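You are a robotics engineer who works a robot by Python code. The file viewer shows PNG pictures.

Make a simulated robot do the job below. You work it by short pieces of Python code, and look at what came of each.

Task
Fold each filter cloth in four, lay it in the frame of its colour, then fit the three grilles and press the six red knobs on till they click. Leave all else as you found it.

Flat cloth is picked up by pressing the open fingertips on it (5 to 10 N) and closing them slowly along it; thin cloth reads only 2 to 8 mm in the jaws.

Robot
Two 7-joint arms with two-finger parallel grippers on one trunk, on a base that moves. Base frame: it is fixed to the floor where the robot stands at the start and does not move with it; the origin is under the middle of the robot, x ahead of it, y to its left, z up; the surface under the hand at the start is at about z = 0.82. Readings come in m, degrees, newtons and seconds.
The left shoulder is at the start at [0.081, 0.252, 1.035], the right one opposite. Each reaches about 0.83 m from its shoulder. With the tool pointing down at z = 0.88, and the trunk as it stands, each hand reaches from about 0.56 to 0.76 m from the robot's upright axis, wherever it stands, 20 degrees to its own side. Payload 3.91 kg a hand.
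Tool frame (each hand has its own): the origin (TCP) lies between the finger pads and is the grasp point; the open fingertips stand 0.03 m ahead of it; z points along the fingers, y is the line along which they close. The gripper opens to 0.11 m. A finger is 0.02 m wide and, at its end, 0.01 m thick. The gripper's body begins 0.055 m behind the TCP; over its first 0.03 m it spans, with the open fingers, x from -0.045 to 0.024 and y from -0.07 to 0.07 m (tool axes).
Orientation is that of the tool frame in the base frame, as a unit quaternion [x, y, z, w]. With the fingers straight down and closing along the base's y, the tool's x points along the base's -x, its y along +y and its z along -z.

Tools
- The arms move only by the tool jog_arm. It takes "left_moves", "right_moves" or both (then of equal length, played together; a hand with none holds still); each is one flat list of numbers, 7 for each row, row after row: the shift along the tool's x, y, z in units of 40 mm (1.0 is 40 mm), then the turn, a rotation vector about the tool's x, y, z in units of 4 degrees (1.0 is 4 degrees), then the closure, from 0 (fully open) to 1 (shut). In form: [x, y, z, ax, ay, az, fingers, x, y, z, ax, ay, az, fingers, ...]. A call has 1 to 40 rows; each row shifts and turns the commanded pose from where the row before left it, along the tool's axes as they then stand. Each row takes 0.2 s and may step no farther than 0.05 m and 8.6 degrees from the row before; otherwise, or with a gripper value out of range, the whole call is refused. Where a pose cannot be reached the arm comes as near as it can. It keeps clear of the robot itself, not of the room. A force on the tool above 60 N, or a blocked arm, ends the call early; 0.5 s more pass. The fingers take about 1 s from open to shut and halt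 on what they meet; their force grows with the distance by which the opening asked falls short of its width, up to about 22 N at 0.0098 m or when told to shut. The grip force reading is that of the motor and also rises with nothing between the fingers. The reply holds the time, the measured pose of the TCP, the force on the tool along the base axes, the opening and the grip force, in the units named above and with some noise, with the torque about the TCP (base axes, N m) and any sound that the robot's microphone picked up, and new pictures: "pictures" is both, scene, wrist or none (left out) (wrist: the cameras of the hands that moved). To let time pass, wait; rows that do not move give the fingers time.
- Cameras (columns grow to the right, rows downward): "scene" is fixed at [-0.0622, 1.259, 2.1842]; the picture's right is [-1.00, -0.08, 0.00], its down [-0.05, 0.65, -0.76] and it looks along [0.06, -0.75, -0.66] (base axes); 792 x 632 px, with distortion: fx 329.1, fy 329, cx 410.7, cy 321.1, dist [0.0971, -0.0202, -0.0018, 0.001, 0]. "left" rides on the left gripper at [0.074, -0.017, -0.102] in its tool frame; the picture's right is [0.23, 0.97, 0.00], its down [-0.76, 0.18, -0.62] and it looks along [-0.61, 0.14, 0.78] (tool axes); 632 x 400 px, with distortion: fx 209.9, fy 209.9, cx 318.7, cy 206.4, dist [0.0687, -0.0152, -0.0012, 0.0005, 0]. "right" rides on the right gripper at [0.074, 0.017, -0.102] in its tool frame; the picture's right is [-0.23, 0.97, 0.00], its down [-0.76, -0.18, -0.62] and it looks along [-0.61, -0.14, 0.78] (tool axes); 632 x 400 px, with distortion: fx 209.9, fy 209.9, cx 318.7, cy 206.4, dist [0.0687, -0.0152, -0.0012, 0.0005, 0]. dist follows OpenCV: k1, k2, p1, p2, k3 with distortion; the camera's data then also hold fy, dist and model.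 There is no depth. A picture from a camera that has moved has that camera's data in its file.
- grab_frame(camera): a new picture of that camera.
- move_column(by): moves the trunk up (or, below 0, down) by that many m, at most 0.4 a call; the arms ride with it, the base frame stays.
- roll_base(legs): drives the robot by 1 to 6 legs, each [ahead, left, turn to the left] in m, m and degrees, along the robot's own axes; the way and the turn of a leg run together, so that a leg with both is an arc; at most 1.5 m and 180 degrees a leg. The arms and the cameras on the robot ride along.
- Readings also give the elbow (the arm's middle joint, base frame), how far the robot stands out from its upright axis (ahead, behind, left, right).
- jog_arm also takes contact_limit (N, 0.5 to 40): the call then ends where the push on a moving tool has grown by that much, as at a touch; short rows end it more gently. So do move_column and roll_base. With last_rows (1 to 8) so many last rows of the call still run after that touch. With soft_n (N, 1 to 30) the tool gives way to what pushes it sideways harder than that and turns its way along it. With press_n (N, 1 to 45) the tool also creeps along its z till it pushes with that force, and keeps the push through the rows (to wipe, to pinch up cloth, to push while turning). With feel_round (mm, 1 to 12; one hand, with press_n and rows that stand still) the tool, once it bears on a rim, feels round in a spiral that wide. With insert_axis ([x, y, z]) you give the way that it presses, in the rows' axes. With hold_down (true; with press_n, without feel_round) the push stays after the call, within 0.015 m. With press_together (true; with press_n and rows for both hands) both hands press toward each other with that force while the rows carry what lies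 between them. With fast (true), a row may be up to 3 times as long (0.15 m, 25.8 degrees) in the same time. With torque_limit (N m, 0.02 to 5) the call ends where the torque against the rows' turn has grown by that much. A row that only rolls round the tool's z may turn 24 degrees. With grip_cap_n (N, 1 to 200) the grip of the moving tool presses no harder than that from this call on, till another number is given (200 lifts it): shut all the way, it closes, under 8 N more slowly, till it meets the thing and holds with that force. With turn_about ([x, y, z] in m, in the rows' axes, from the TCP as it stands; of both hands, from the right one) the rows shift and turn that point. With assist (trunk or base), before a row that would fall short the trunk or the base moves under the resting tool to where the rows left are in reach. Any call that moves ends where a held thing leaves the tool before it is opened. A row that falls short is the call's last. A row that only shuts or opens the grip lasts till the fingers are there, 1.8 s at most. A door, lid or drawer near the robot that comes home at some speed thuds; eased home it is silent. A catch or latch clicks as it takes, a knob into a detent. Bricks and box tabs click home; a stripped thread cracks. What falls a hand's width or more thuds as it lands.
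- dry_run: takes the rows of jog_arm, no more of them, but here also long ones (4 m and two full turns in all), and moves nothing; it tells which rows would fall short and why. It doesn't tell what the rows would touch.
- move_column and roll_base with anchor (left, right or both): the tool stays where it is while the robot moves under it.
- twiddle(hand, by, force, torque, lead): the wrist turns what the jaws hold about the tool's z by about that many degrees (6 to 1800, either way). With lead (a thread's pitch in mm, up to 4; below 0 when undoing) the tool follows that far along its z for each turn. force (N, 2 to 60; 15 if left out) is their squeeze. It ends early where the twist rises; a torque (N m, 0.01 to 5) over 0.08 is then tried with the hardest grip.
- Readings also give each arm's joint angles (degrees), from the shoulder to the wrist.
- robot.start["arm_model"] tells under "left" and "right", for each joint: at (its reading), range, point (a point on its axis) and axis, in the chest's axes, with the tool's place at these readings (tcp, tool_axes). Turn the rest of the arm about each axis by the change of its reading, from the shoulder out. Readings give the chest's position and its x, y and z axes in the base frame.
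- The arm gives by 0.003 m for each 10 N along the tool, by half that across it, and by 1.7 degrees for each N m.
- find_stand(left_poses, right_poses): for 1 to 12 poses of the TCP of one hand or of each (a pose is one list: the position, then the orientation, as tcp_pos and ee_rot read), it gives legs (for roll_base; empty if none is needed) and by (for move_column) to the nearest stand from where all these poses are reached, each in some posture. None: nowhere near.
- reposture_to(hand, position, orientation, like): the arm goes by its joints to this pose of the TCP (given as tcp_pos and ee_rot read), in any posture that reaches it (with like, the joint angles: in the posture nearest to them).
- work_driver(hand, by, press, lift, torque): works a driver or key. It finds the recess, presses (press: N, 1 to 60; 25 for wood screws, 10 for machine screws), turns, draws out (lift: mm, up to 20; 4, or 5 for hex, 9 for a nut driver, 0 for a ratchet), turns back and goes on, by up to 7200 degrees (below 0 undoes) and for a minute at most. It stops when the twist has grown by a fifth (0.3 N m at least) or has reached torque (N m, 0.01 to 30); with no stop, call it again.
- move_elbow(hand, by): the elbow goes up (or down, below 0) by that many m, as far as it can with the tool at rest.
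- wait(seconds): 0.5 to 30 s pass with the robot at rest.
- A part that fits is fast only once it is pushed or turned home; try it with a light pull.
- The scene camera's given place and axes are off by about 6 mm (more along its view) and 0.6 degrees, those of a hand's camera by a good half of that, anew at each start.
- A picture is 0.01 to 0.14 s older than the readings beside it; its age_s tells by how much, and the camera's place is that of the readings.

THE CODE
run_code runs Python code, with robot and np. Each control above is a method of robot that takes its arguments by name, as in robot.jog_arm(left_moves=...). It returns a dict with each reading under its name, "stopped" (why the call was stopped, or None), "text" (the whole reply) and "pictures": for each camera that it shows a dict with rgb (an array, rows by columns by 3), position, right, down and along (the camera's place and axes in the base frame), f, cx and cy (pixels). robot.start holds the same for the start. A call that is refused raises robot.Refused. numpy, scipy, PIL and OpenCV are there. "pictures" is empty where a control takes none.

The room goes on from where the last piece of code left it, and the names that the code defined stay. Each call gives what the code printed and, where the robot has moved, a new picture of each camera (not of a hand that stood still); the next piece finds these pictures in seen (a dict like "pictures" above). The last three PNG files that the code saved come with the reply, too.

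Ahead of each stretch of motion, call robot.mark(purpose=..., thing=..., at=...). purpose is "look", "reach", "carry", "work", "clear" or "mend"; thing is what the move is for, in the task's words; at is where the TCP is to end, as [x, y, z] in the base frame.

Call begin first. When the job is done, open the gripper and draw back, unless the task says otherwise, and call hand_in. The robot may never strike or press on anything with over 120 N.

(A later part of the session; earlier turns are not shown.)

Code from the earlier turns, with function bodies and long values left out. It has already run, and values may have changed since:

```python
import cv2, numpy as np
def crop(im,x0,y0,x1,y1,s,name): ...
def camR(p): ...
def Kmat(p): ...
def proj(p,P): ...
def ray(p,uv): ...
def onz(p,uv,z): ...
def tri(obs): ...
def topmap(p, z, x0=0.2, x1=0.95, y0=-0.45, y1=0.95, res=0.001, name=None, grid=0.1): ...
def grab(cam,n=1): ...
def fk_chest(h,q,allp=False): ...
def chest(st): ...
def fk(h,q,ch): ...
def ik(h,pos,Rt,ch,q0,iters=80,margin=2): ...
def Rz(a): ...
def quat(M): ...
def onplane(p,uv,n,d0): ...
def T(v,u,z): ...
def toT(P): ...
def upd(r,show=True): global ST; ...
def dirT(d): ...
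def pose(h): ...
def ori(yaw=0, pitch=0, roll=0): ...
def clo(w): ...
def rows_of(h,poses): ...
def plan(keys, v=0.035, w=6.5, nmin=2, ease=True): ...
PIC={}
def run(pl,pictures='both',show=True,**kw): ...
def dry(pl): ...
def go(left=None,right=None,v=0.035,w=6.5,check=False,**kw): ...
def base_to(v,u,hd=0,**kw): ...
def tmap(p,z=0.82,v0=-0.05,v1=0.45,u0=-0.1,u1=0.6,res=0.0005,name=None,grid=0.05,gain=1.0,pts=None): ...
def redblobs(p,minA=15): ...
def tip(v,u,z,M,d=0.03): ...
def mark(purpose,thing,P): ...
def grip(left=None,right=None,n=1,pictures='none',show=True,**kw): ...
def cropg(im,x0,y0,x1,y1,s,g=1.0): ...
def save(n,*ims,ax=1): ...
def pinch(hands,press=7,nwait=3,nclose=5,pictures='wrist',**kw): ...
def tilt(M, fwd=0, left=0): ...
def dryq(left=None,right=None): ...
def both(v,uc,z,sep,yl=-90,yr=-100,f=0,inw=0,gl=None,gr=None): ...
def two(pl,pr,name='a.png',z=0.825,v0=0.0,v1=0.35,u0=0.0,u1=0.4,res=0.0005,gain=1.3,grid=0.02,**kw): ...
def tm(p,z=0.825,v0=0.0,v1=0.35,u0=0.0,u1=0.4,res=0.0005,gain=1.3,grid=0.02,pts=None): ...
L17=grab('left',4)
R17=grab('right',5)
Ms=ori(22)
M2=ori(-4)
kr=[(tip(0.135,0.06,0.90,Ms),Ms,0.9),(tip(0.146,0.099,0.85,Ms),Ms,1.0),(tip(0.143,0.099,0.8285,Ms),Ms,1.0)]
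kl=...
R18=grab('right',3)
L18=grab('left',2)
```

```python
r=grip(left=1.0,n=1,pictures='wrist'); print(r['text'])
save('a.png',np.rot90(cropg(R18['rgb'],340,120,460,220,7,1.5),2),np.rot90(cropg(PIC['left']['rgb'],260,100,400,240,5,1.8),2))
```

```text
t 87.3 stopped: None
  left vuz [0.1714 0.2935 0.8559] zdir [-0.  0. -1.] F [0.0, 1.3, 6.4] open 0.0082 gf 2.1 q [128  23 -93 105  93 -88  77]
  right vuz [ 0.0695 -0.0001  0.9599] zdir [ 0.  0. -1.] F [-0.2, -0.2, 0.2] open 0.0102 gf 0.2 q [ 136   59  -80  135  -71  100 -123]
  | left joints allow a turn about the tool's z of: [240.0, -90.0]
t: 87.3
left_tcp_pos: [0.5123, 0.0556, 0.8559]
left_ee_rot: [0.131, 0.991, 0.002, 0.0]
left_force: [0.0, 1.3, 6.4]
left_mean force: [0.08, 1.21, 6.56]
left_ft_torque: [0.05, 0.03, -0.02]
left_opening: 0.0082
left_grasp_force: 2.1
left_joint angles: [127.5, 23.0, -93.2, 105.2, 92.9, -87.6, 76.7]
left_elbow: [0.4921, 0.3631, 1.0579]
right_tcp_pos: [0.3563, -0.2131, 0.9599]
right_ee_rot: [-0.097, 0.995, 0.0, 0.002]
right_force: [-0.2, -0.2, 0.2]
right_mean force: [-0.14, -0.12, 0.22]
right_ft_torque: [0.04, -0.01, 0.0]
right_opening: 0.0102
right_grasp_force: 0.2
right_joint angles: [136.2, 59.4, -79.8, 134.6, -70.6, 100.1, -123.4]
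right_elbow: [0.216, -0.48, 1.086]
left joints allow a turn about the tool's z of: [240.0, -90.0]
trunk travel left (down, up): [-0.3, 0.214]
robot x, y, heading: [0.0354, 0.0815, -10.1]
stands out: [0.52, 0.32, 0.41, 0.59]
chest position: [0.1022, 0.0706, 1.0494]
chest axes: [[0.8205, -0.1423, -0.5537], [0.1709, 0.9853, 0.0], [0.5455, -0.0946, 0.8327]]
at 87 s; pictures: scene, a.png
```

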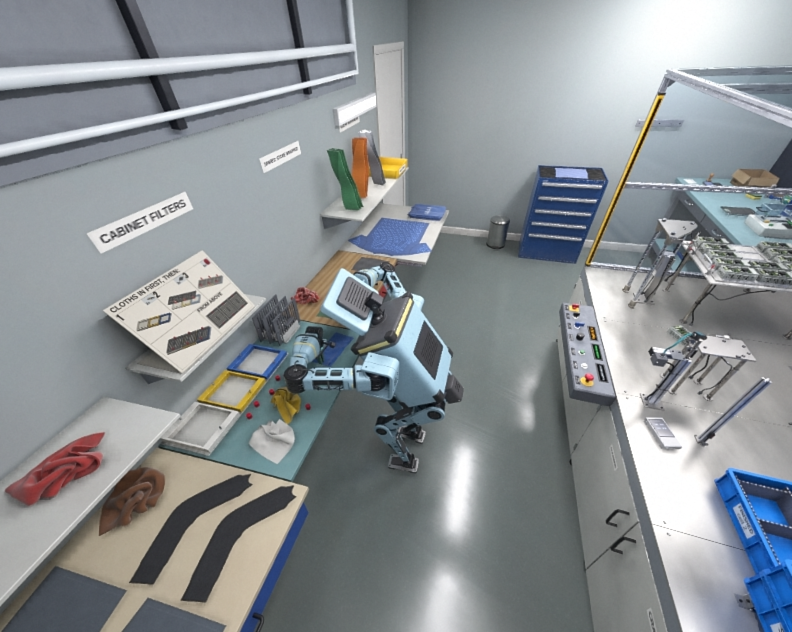

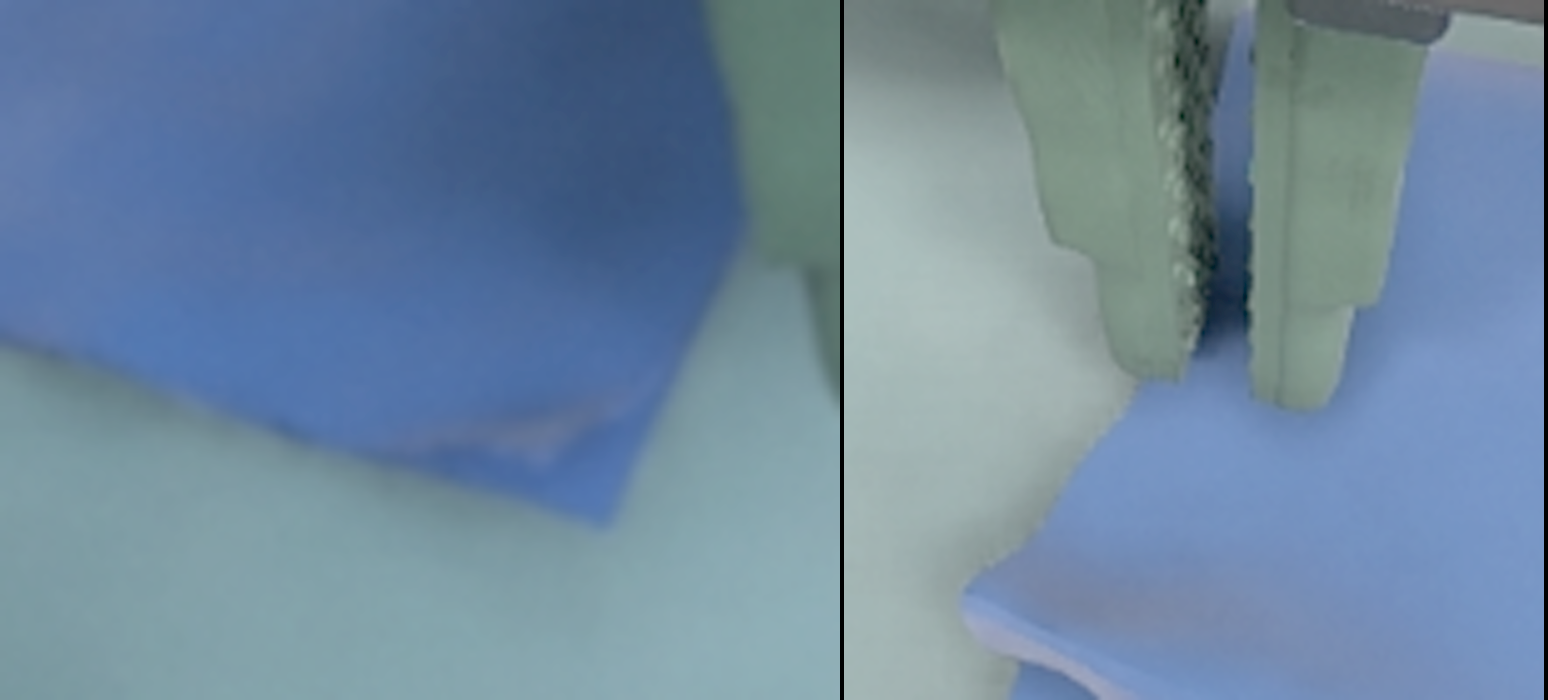

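```python
mark('work','blue filter cloth, second fold',tip(0.15,0.09,0.84,M2))
go(left=[(tip(0.1705,0.288,0.848,M2),M2),(tip(0.169,0.272,0.875,M2),M2)],v=0.012)
R19=grab('right',3);L19=grab('left',2)
save('a.png',np.rot90(cropg(R19['rgb'],340,110,600,260,4,1.5),2))
save('b.png',np.rot90(cropg(L19['rgb'],160,30,440,250,4,1.5),2))
```

```text
t 88.3 stopped: stopped in row 4 (left hand): the held thing left the tool; the commanded pose is now the measured one
  left vuz [0.1698 0.2873 0.875 ] zdir [ 0. -0. -1.] F [0.4, 0.2, -0.2] open 0.0 gf 17.6 q [129  22 -92 105  95 -89  78]
  right vuz [ 0.0699 -0.0001  0.9597] zdir [ 0.  0. -1.] F [-0.6, -0.3, 0.0] open 0.0102 gf 0.1 q [ 136   59  -80  135  -71  100 -123]
  | left joints allow a turn about the tool's z of: [250.0, -90.0]
  | stopped in row 4 (left hand): the held thing left the tool; the commanded pose is now the measured one
at 88 s; pictures: scene, left, a.png, b.png
```

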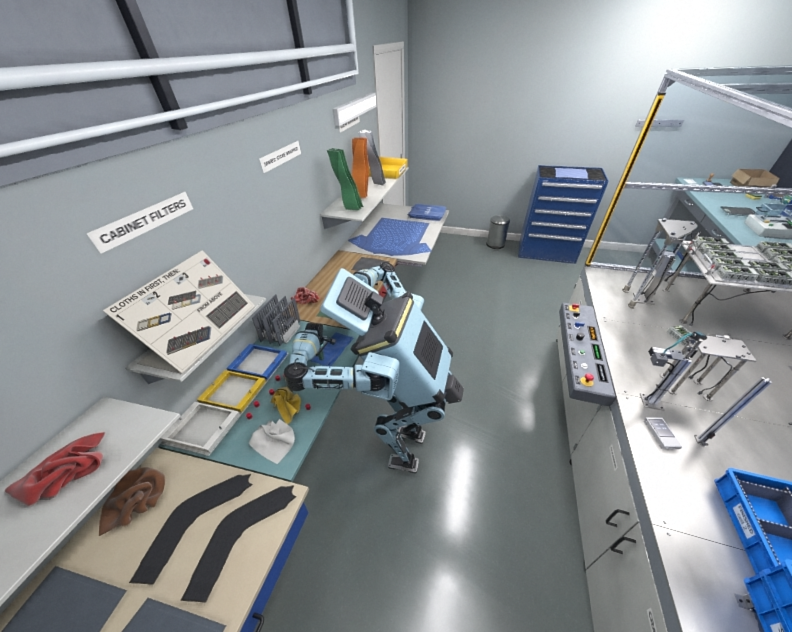

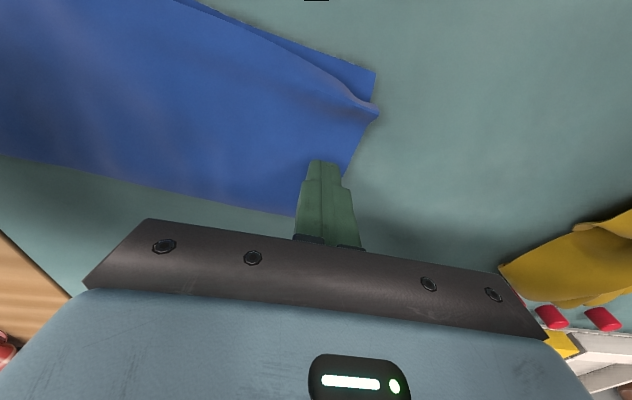

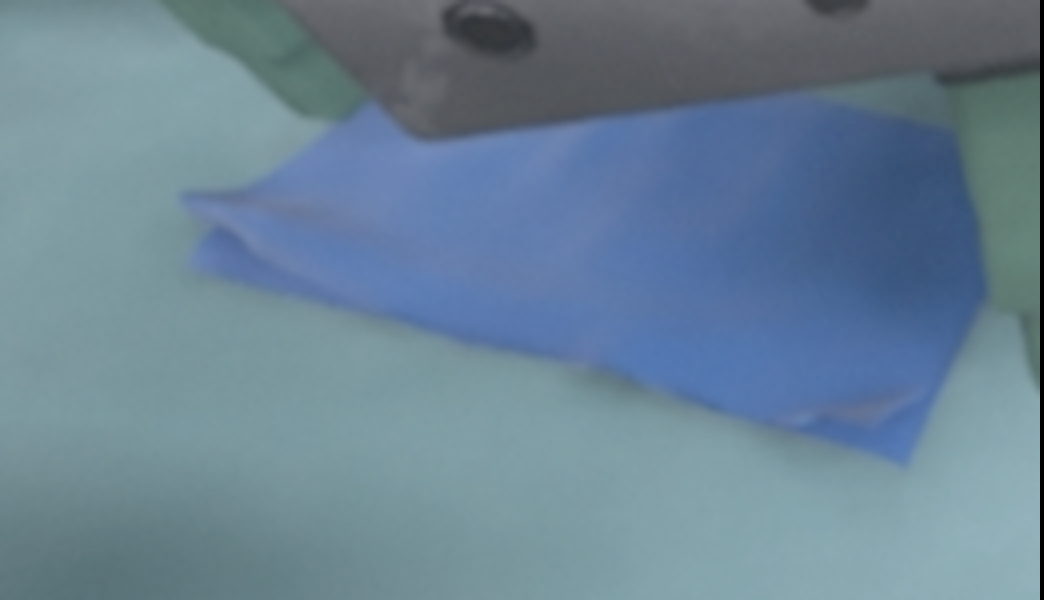

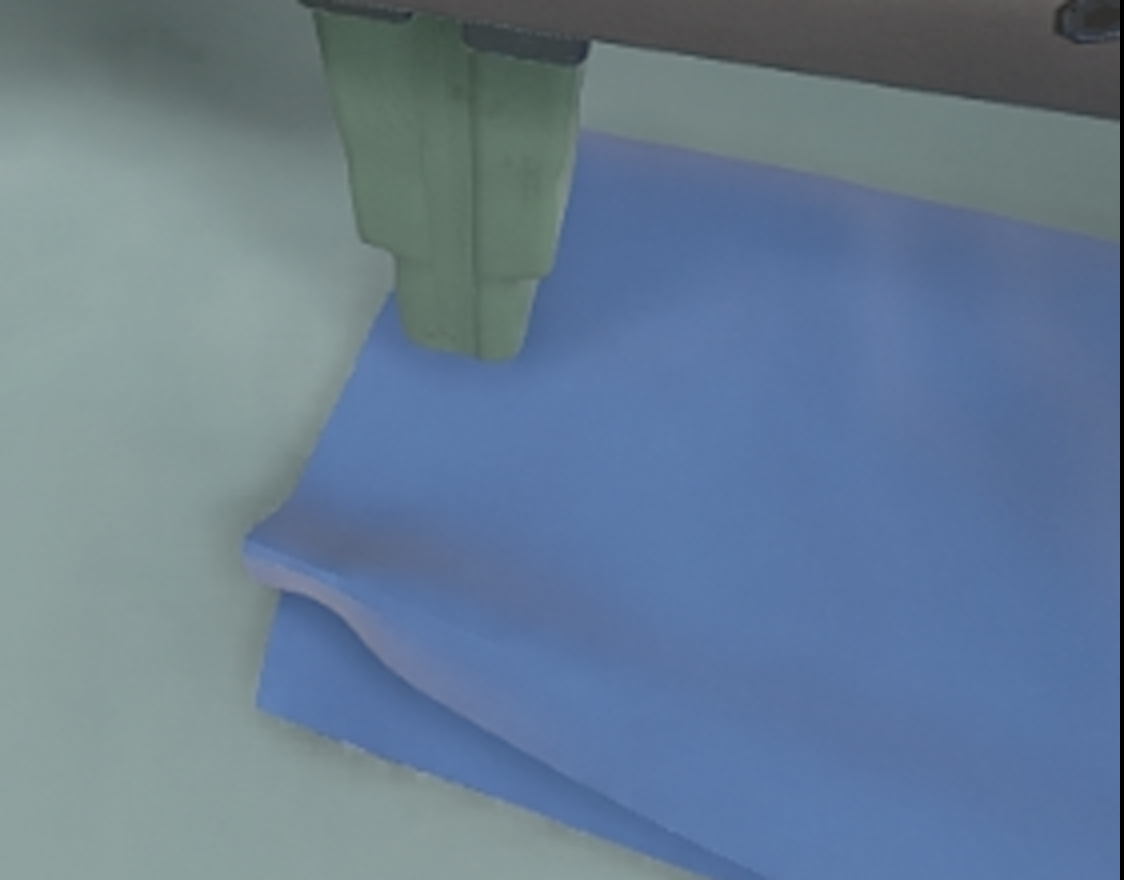

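```python
mark('mend','blue filter cloth, end for the second fold',tip(0.172,0.285,0.826,M2))
go(left=[(tip(0.171,0.286,0.845,M2),M2,clo(0.043)),(tip(0.172,0.2845,0.8285,M2),M2,clo(0.043))],v=0.008,pictures='wrist')
a=np.rot90(cropg(PIC['left']['rgb'],230,90,410,250,4,1.7),2)
pinch(['left'],press=7,nwait=2,nclose=9)
save('a.png',a,np.rot90(cropg(PIC['left']['rgb'],230,90,410,250,4,1.7),2))
```

```text
t 89.4 stopped: None
  left vuz [0.1717 0.2848 0.8587] zdir [ 0. -0. -1.] F [0.2, 0.1, -0.3] open 0.0428 gf 0.1 q [127  22 -92 104  93 -88  78]
  right vuz [0.0699 0.     0.9597] zdir [ 0.  0. -1.] F [-0.5, -0.3, 0.1] open 0.0102 gf 0.0 q [ 136   59  -80  135  -71  100 -123]
  | left joints allow a turn about the tool's z of: [250.0, -90.0]
t 98.6 stopped: None
  left vuz [0.1721 0.2846 0.856 ] zdir [ 0.01 -0.   -1.  ] F [-0.5, 1.2, 8.3] open 0.0068 gf 3.1 q [127  22 -92 104  92 -88  78]
  right vuz [0.0695 0.     0.9599] zdir [ 0.  0. -1.] F [-0.5, 0.0, 0.4] open 0.0102 gf 0.1 q [ 136   59  -80  135  -71  100 -123]
  | left joints allow a turn about the tool's z of: [250.0, -90.0]
at 99 s; pictures: scene, left, a.png
```

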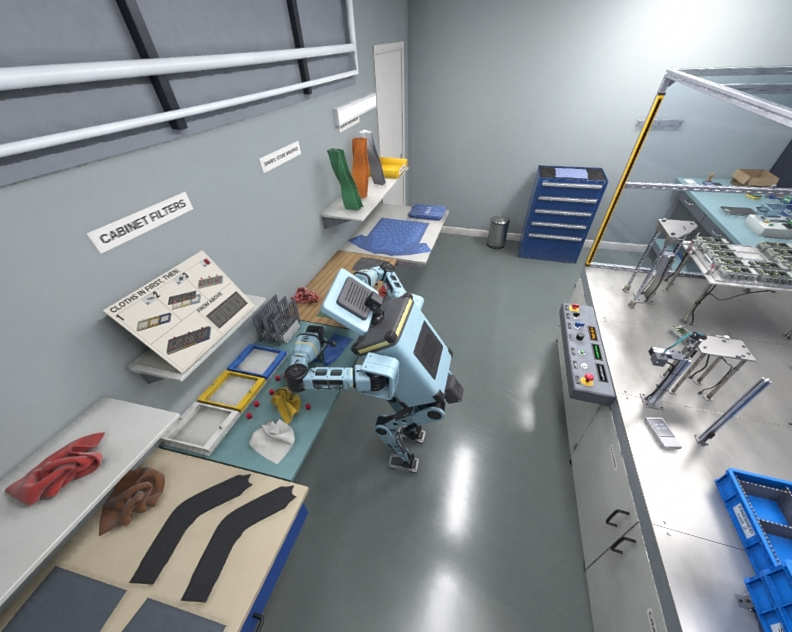

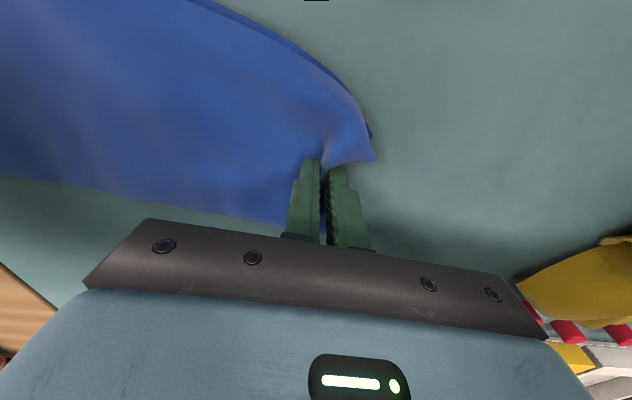

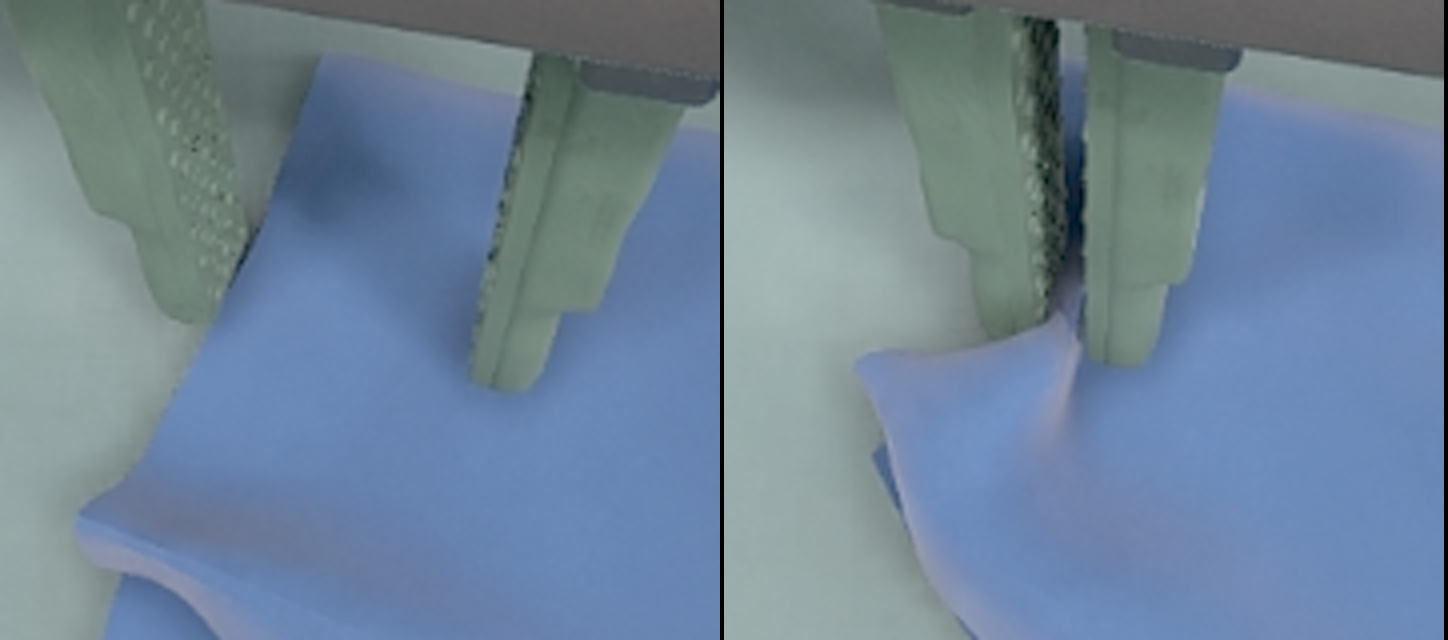

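```python
mark('work','blue filter cloth, second fold',tip(0.15,0.10,0.84,M2))
go(left=[(tip(0.1715,0.281,0.848,M2),M2),(tip(0.169,0.262,0.885,M2),M2),(tip(0.165,0.225,0.912,M2),M2)],right=[(tip(0.07,-0.02,0.94,Ms),Ms),(None,),(tip(0.08,-0.07,0.97,tilt(ori(30),0,20)),tilt(ori(30),0,20),0.5)],v=0.015)
R20=grab('right',3);L20=grab('left',2)
save('a.png',np.rot90(cropg(R20['rgb'],320,60,600,260,4,1.5),2))
save('b.png',np.rot90(cropg(L20['rgb'],120,0,440,250,4,1.5),2))
```

```text
t 101.3 stopped: None
  left vuz [0.1654 0.225  0.9386] zdir [-0. -0. -1.] F [0.4, 0.3, -0.3] open 0.0037 gf 22.3 q [134  12 -86  96 101 -95  79]
  right vuz [ 0.0802 -0.0801  0.9983] zdir [-0.    0.34 -0.94] F [-0.1, 0.2, 0.1] open 0.0547 gf 0.1 q [ 132   81  -71  126  -60   95 -157]
  | left joints allow a turn about the tool's z of: [250.0, -110.0]
  | right joints allow a turn about the tool's z of: [330.0, -10.0]
at 101 s; pictures: scene, right, left, a.png, b.png
```

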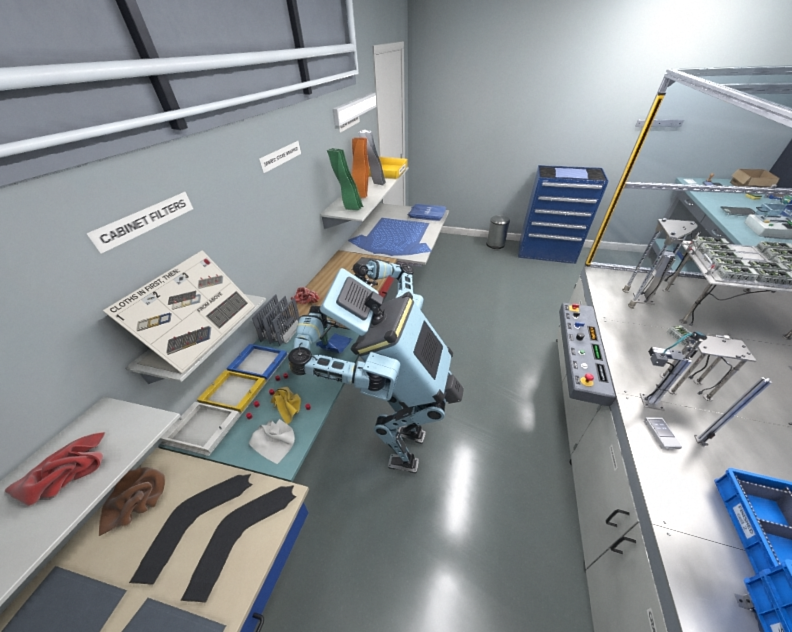

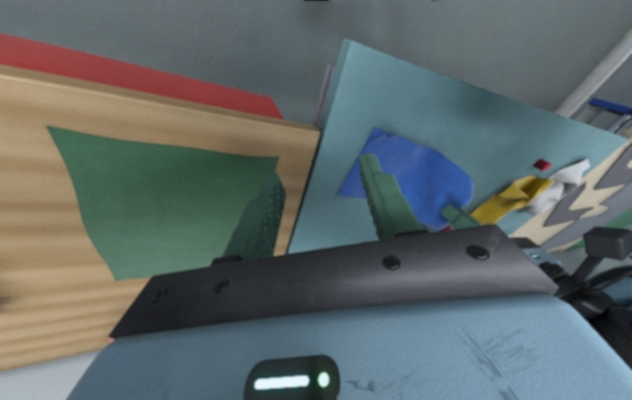

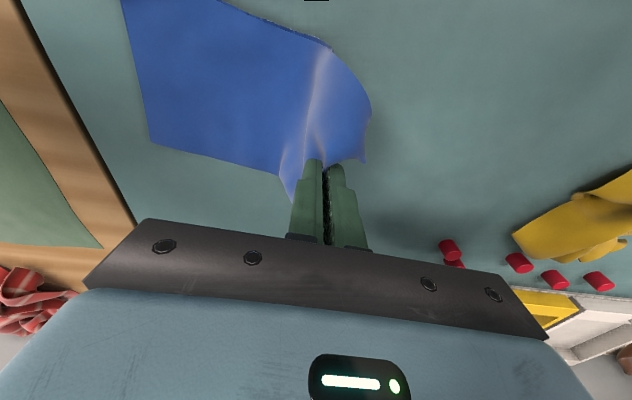

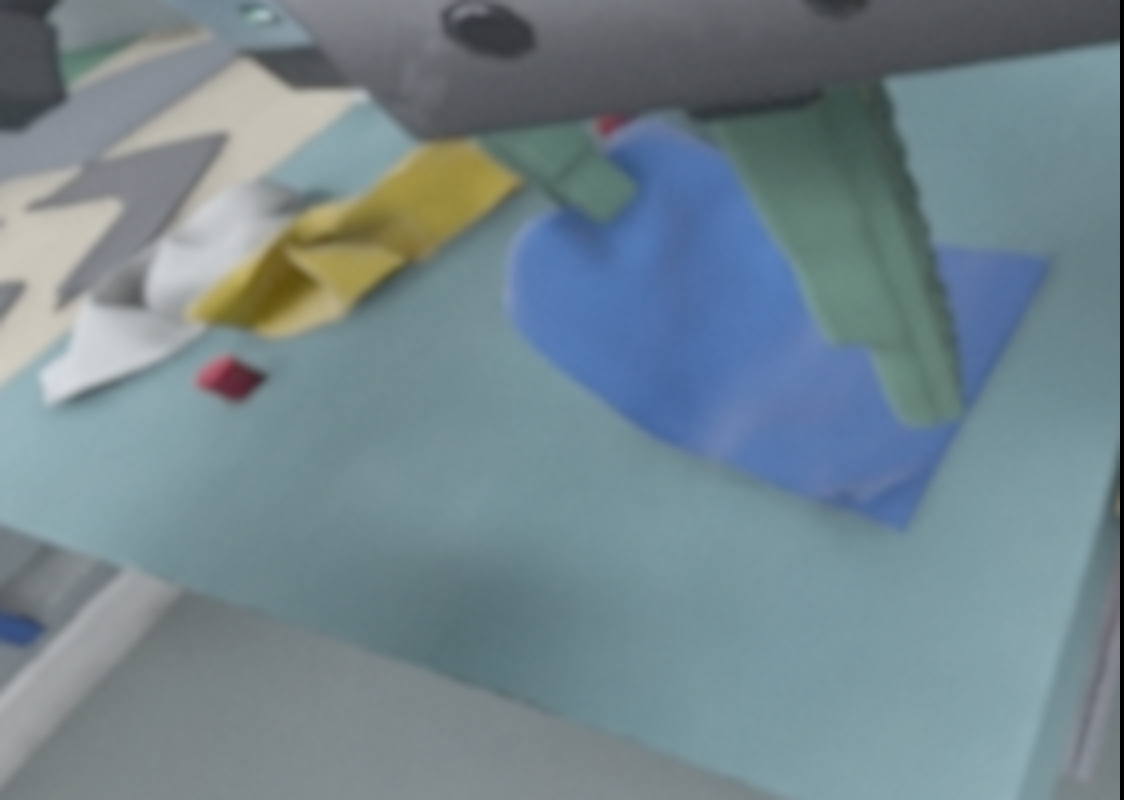

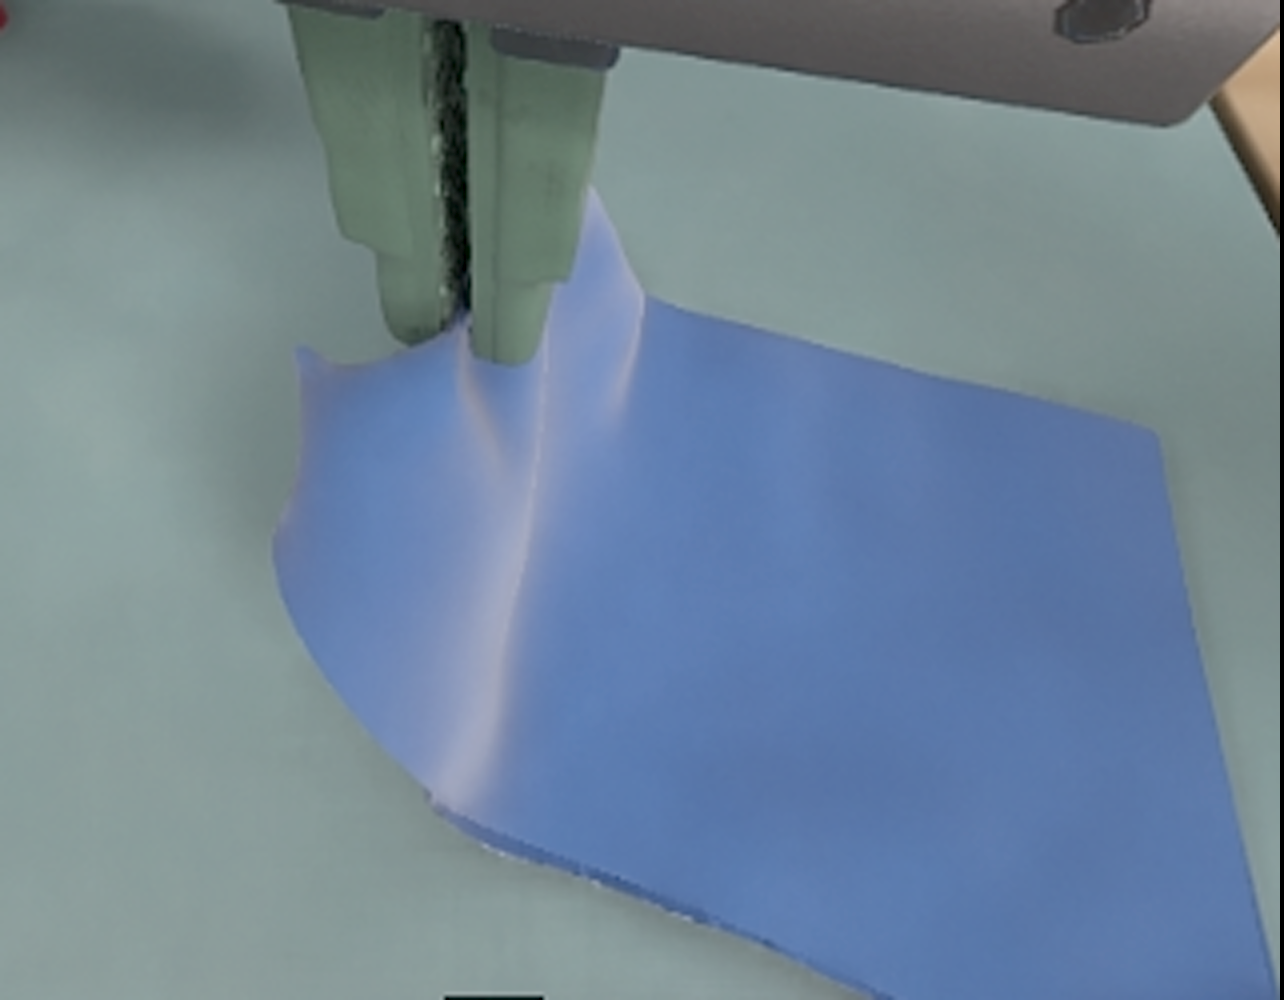

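```python
two(L20,R20,v0=0.03,v1=0.3,u1=0.3,z=0.826,res=0.0004)
```

```text
at 101 s; pictures: a.png
```

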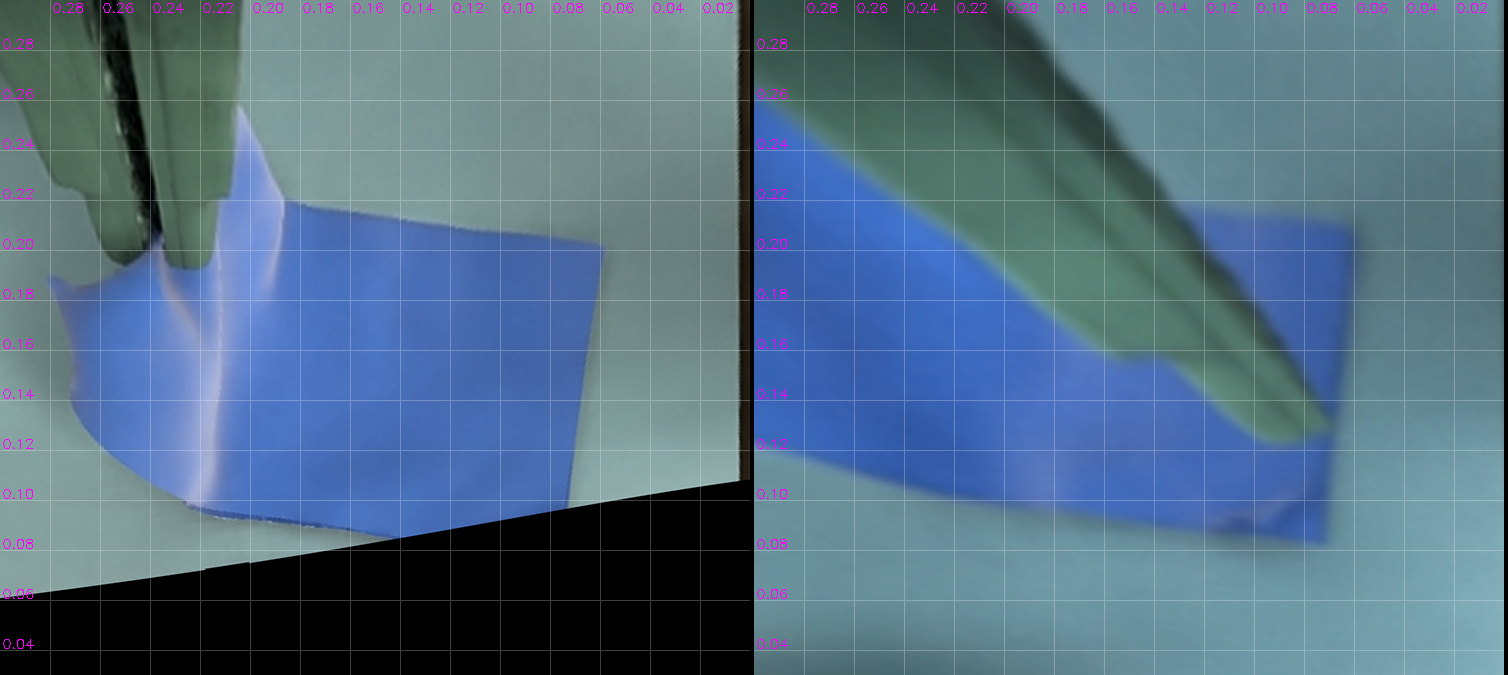

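```python
M2=ori(-7.5)
go(left=[(tip(0.157,0.18,0.912,M2),M2),(tip(0.149,0.13,0.878,M2),M2),(tip(0.1455,0.111,0.843,M2),M2)],v=0.018)
R21=grab('right',3);L21=grab('left',2)
two(L21,R21,v0=0.03,v1=0.3,u1=0.3,z=0.828,res=0.0004)
save('b.png',np.rot90(cropg(L21['rgb'],160,0,480,250,4,1.5),2))
```

```text
t 103.7 stopped: None
  left vuz [0.1456 0.1109 0.8726] zdir [-0.  0. -1.] F [0.3, 0.2, -0.2] open 0.0037 gf 22.0 q [129  -7 -91  82  95 -89  81]
  right vuz [ 0.0803 -0.0803  0.998 ] zdir [-0.    0.34 -0.94] F [-0.1, -0.4, 0.1] open 0.0547 gf 0.1 q [ 132   80  -71  126  -59   95 -157]
  | left joints allow a turn about the tool's z of: [250.0, -90.0]
at 104 s; pictures: scene, left, a.png, b.png
```

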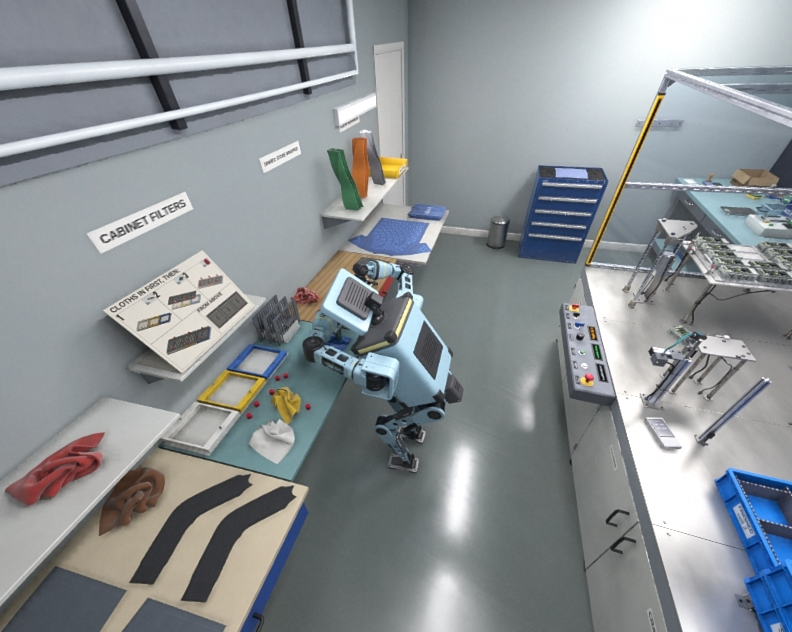

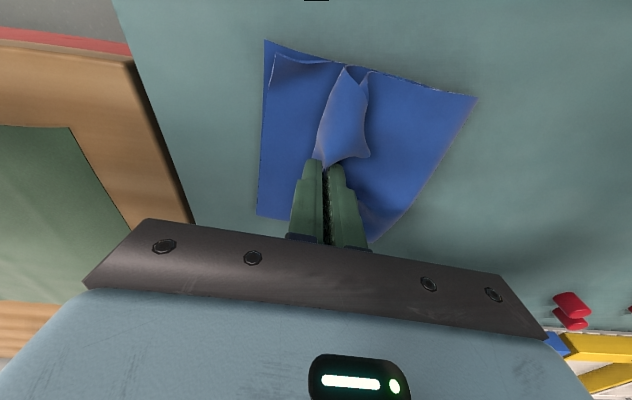

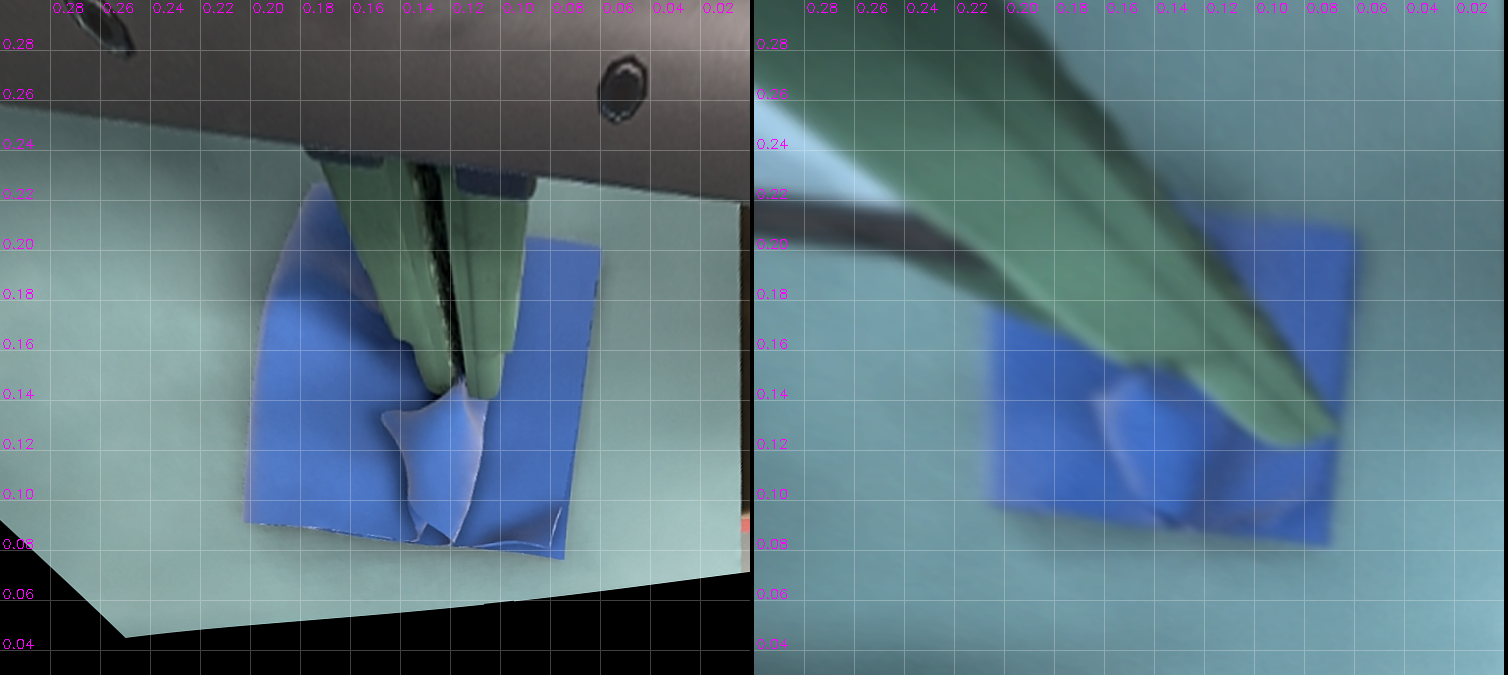

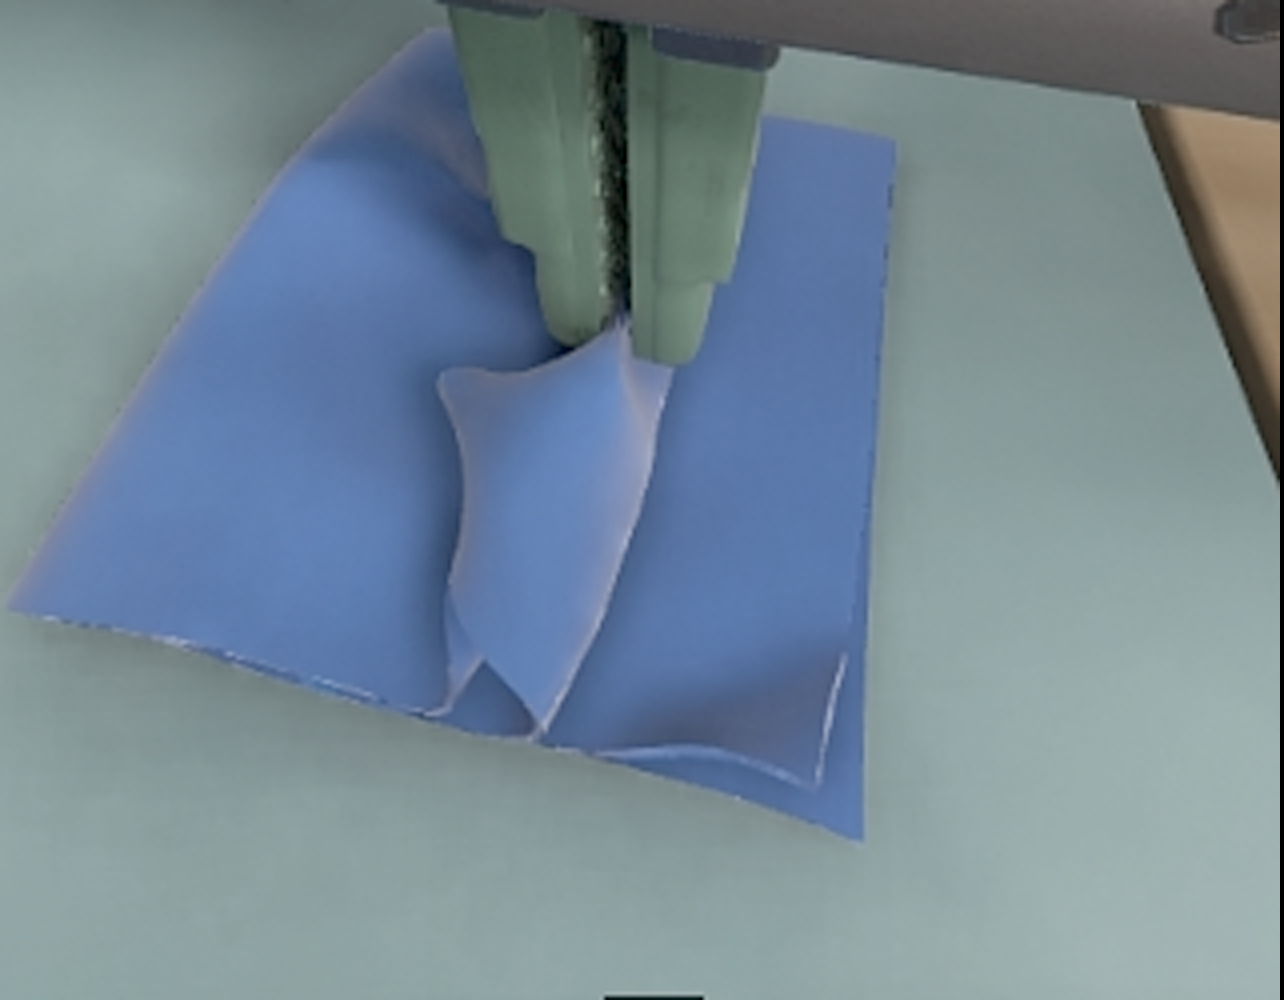

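```python
go(left=[(tip(0.145,0.108,0.834,M2),M2,1.0),(tip(0.143,0.094,0.8325,M2),M2,clo(0.03)),(tip(0.135,0.035,0.8325,M2),M2,clo(0.035)),(tip(0.136,0.04,0.86,M2),M2,clo(0.04)),(tip(0.143,0.09,0.885,M2),M2,clo(0.05))],v=[0.01,0.006,0.014,0.025,0.025])
R22=grab('right',3);L22=grab('left',2)
two(L22,R22,v0=0.03,v1=0.3,u1=0.3,z=0.828,res=0.0004)
save('b.png',np.rot90(cropg(L22['rgb'],160,0,480,250,4,1.5),2))
```

```text
t 105.4 stopped: None
  left vuz [0.1412 0.0776 0.8617] zdir [-0.  0. -1.] F [0.2, 0.3, -0.2] open 0.0313 gf 0.0 q [128 -13 -92  75  95 -88  80]
  right vuz [ 0.0804 -0.0801  0.998 ] zdir [-0.    0.34 -0.94] F [-0.2, -0.3, 0.2] open 0.0547 gf 0.1 q [ 132   81  -71  126  -60   95 -157]
  | left hand out of reach, approached as far as the arm can: row 6 (row 6: the arm would meet the robot's body; short by 0.012 m and 0.0 degrees)
  | left joints allow a turn about the tool's z of: [250.0, 0.0]
at 105 s; pictures: scene, left, a.png, b.png
```

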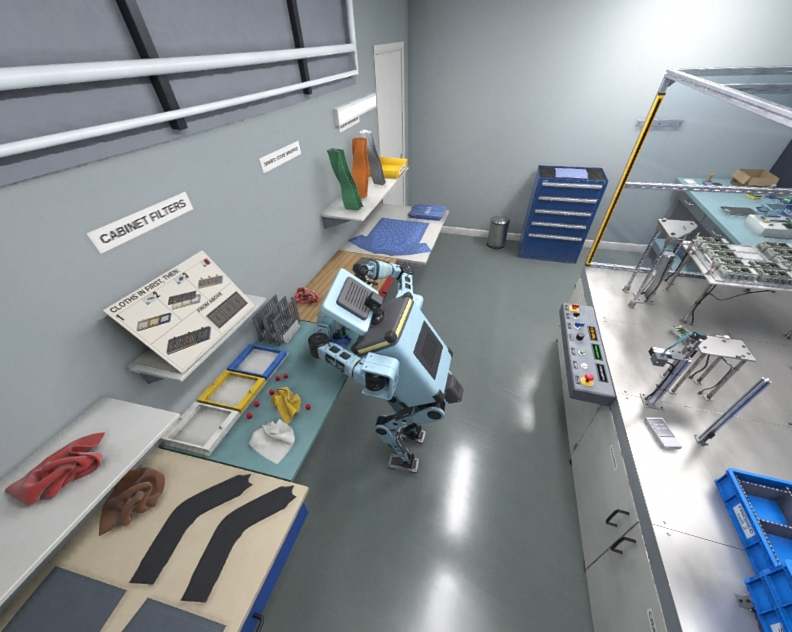

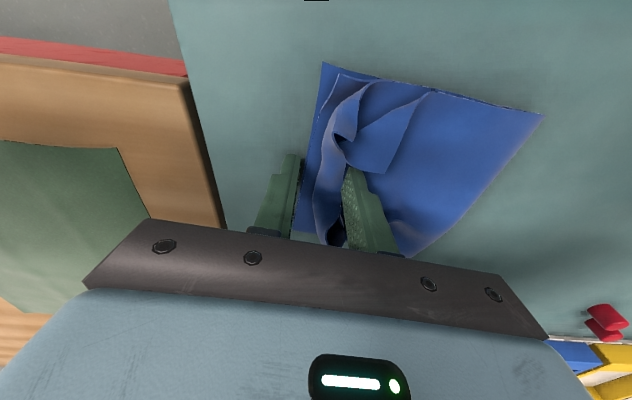

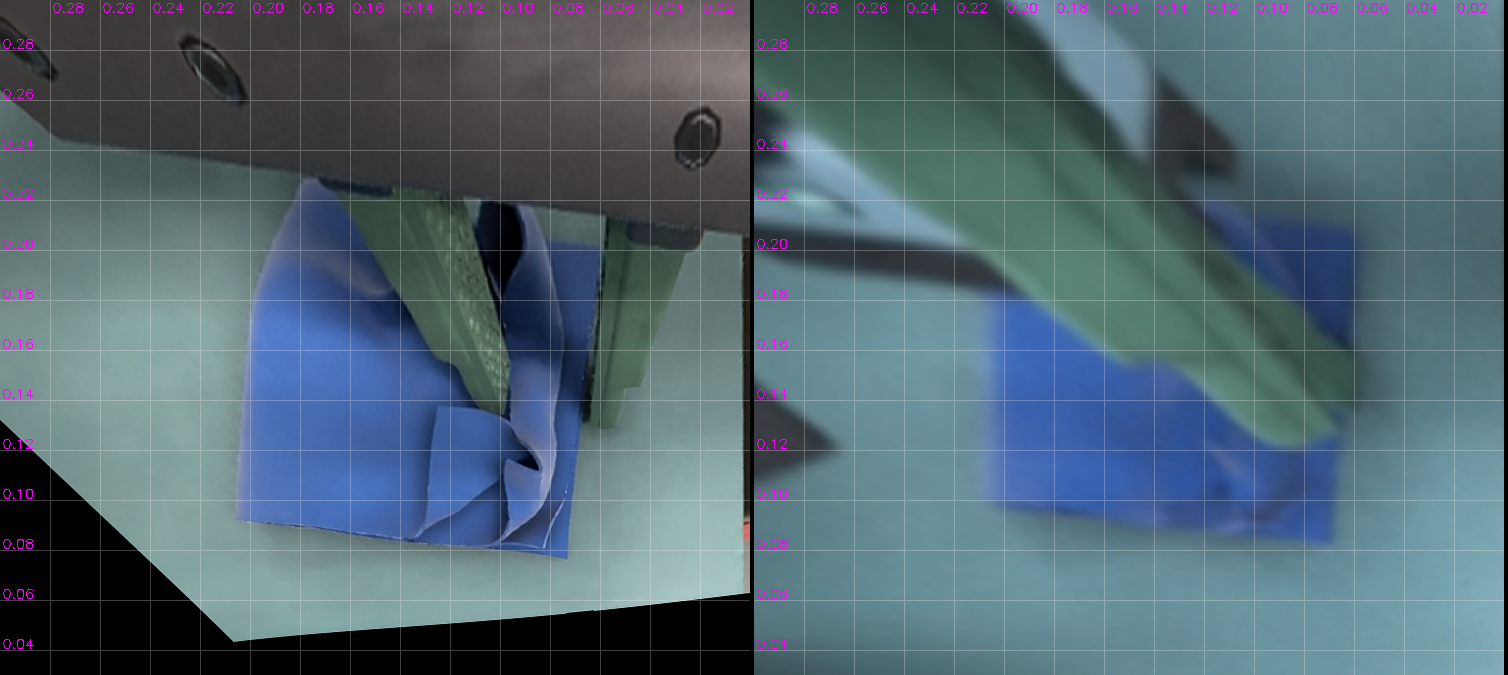

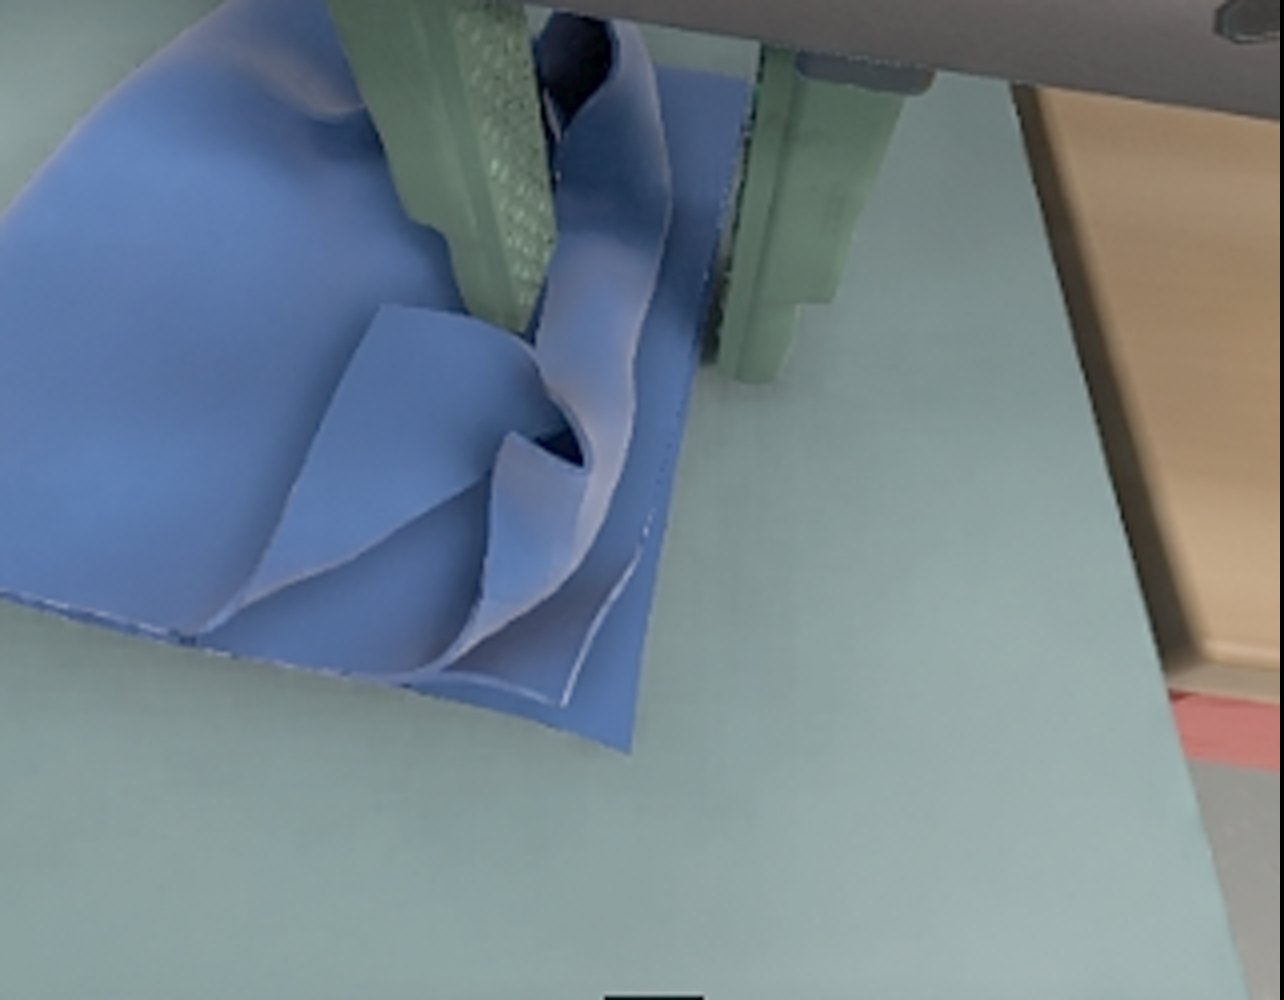

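```python
def goc(left=None,right=None,v=0.035,w=6.5,**kw):
    pl=plan({h:k for h,k in(('left',left),('right',right)) if k},v,w)
    N=len(next(iter(pl.values()))); 
    sub={h:(pl[h] if N<=40 else pl[h][1::2]) for h in pl}
    t=robot.dry_run(**{h+'_moves':rows_of(h,sub[h]) for h in sub})['text']
    if not t.startswith('every'): raise RuntimeError(t)
    return run(pl,**kw)
Mt=tilt(ori(-7.5),0,-22); Mt1=tilt(ori(-7.5),0,-10)
mark('mend','blue filter cloth, smooth the turned-back flap',tip(0.134,0.03,0.84,Mt))
goc(left=[(tip(0.138,0.06,0.8355,Mt1),Mt1),(tip(0.134,0.028,0.84,Mt),Mt),(tip(0.133,0.03,0.865,Mt),Mt),(tip(0.135,0.10,0.885,Mt1),Mt1)],v=[0.012,0.012,0.025,0.025],w=4)
R23=grab('right',3);L23=grab('left',2)
two(L23,R23,v0=0.03,v1=0.3,u1=0.3,z=0.828,res=0.0004)
save('b.png',np.rot90(cropg(L23['rgb'],200,0,520,250,4,1.5),2))
```

```text
t 108.1 stopped: None
  left vuz [0.1345 0.1053 0.9151] zdir [-0.   -0.18 -0.98] F [-0.1, 0.1, -0.3] open 0.0503 gf 0.0 q [130  -2 -86  89  96 -84  83]
  right vuz [ 0.0802 -0.0803  0.9982] zdir [-0.    0.34 -0.94] F [0.1, -0.3, 0.0] open 0.0547 gf 0.2 q [ 132   80  -71  126  -59   95 -157]
  | left joints allow a turn about the tool's z of: [250.0, -90.0]
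at 108 s; pictures: scene, left, a.png, b.png
```

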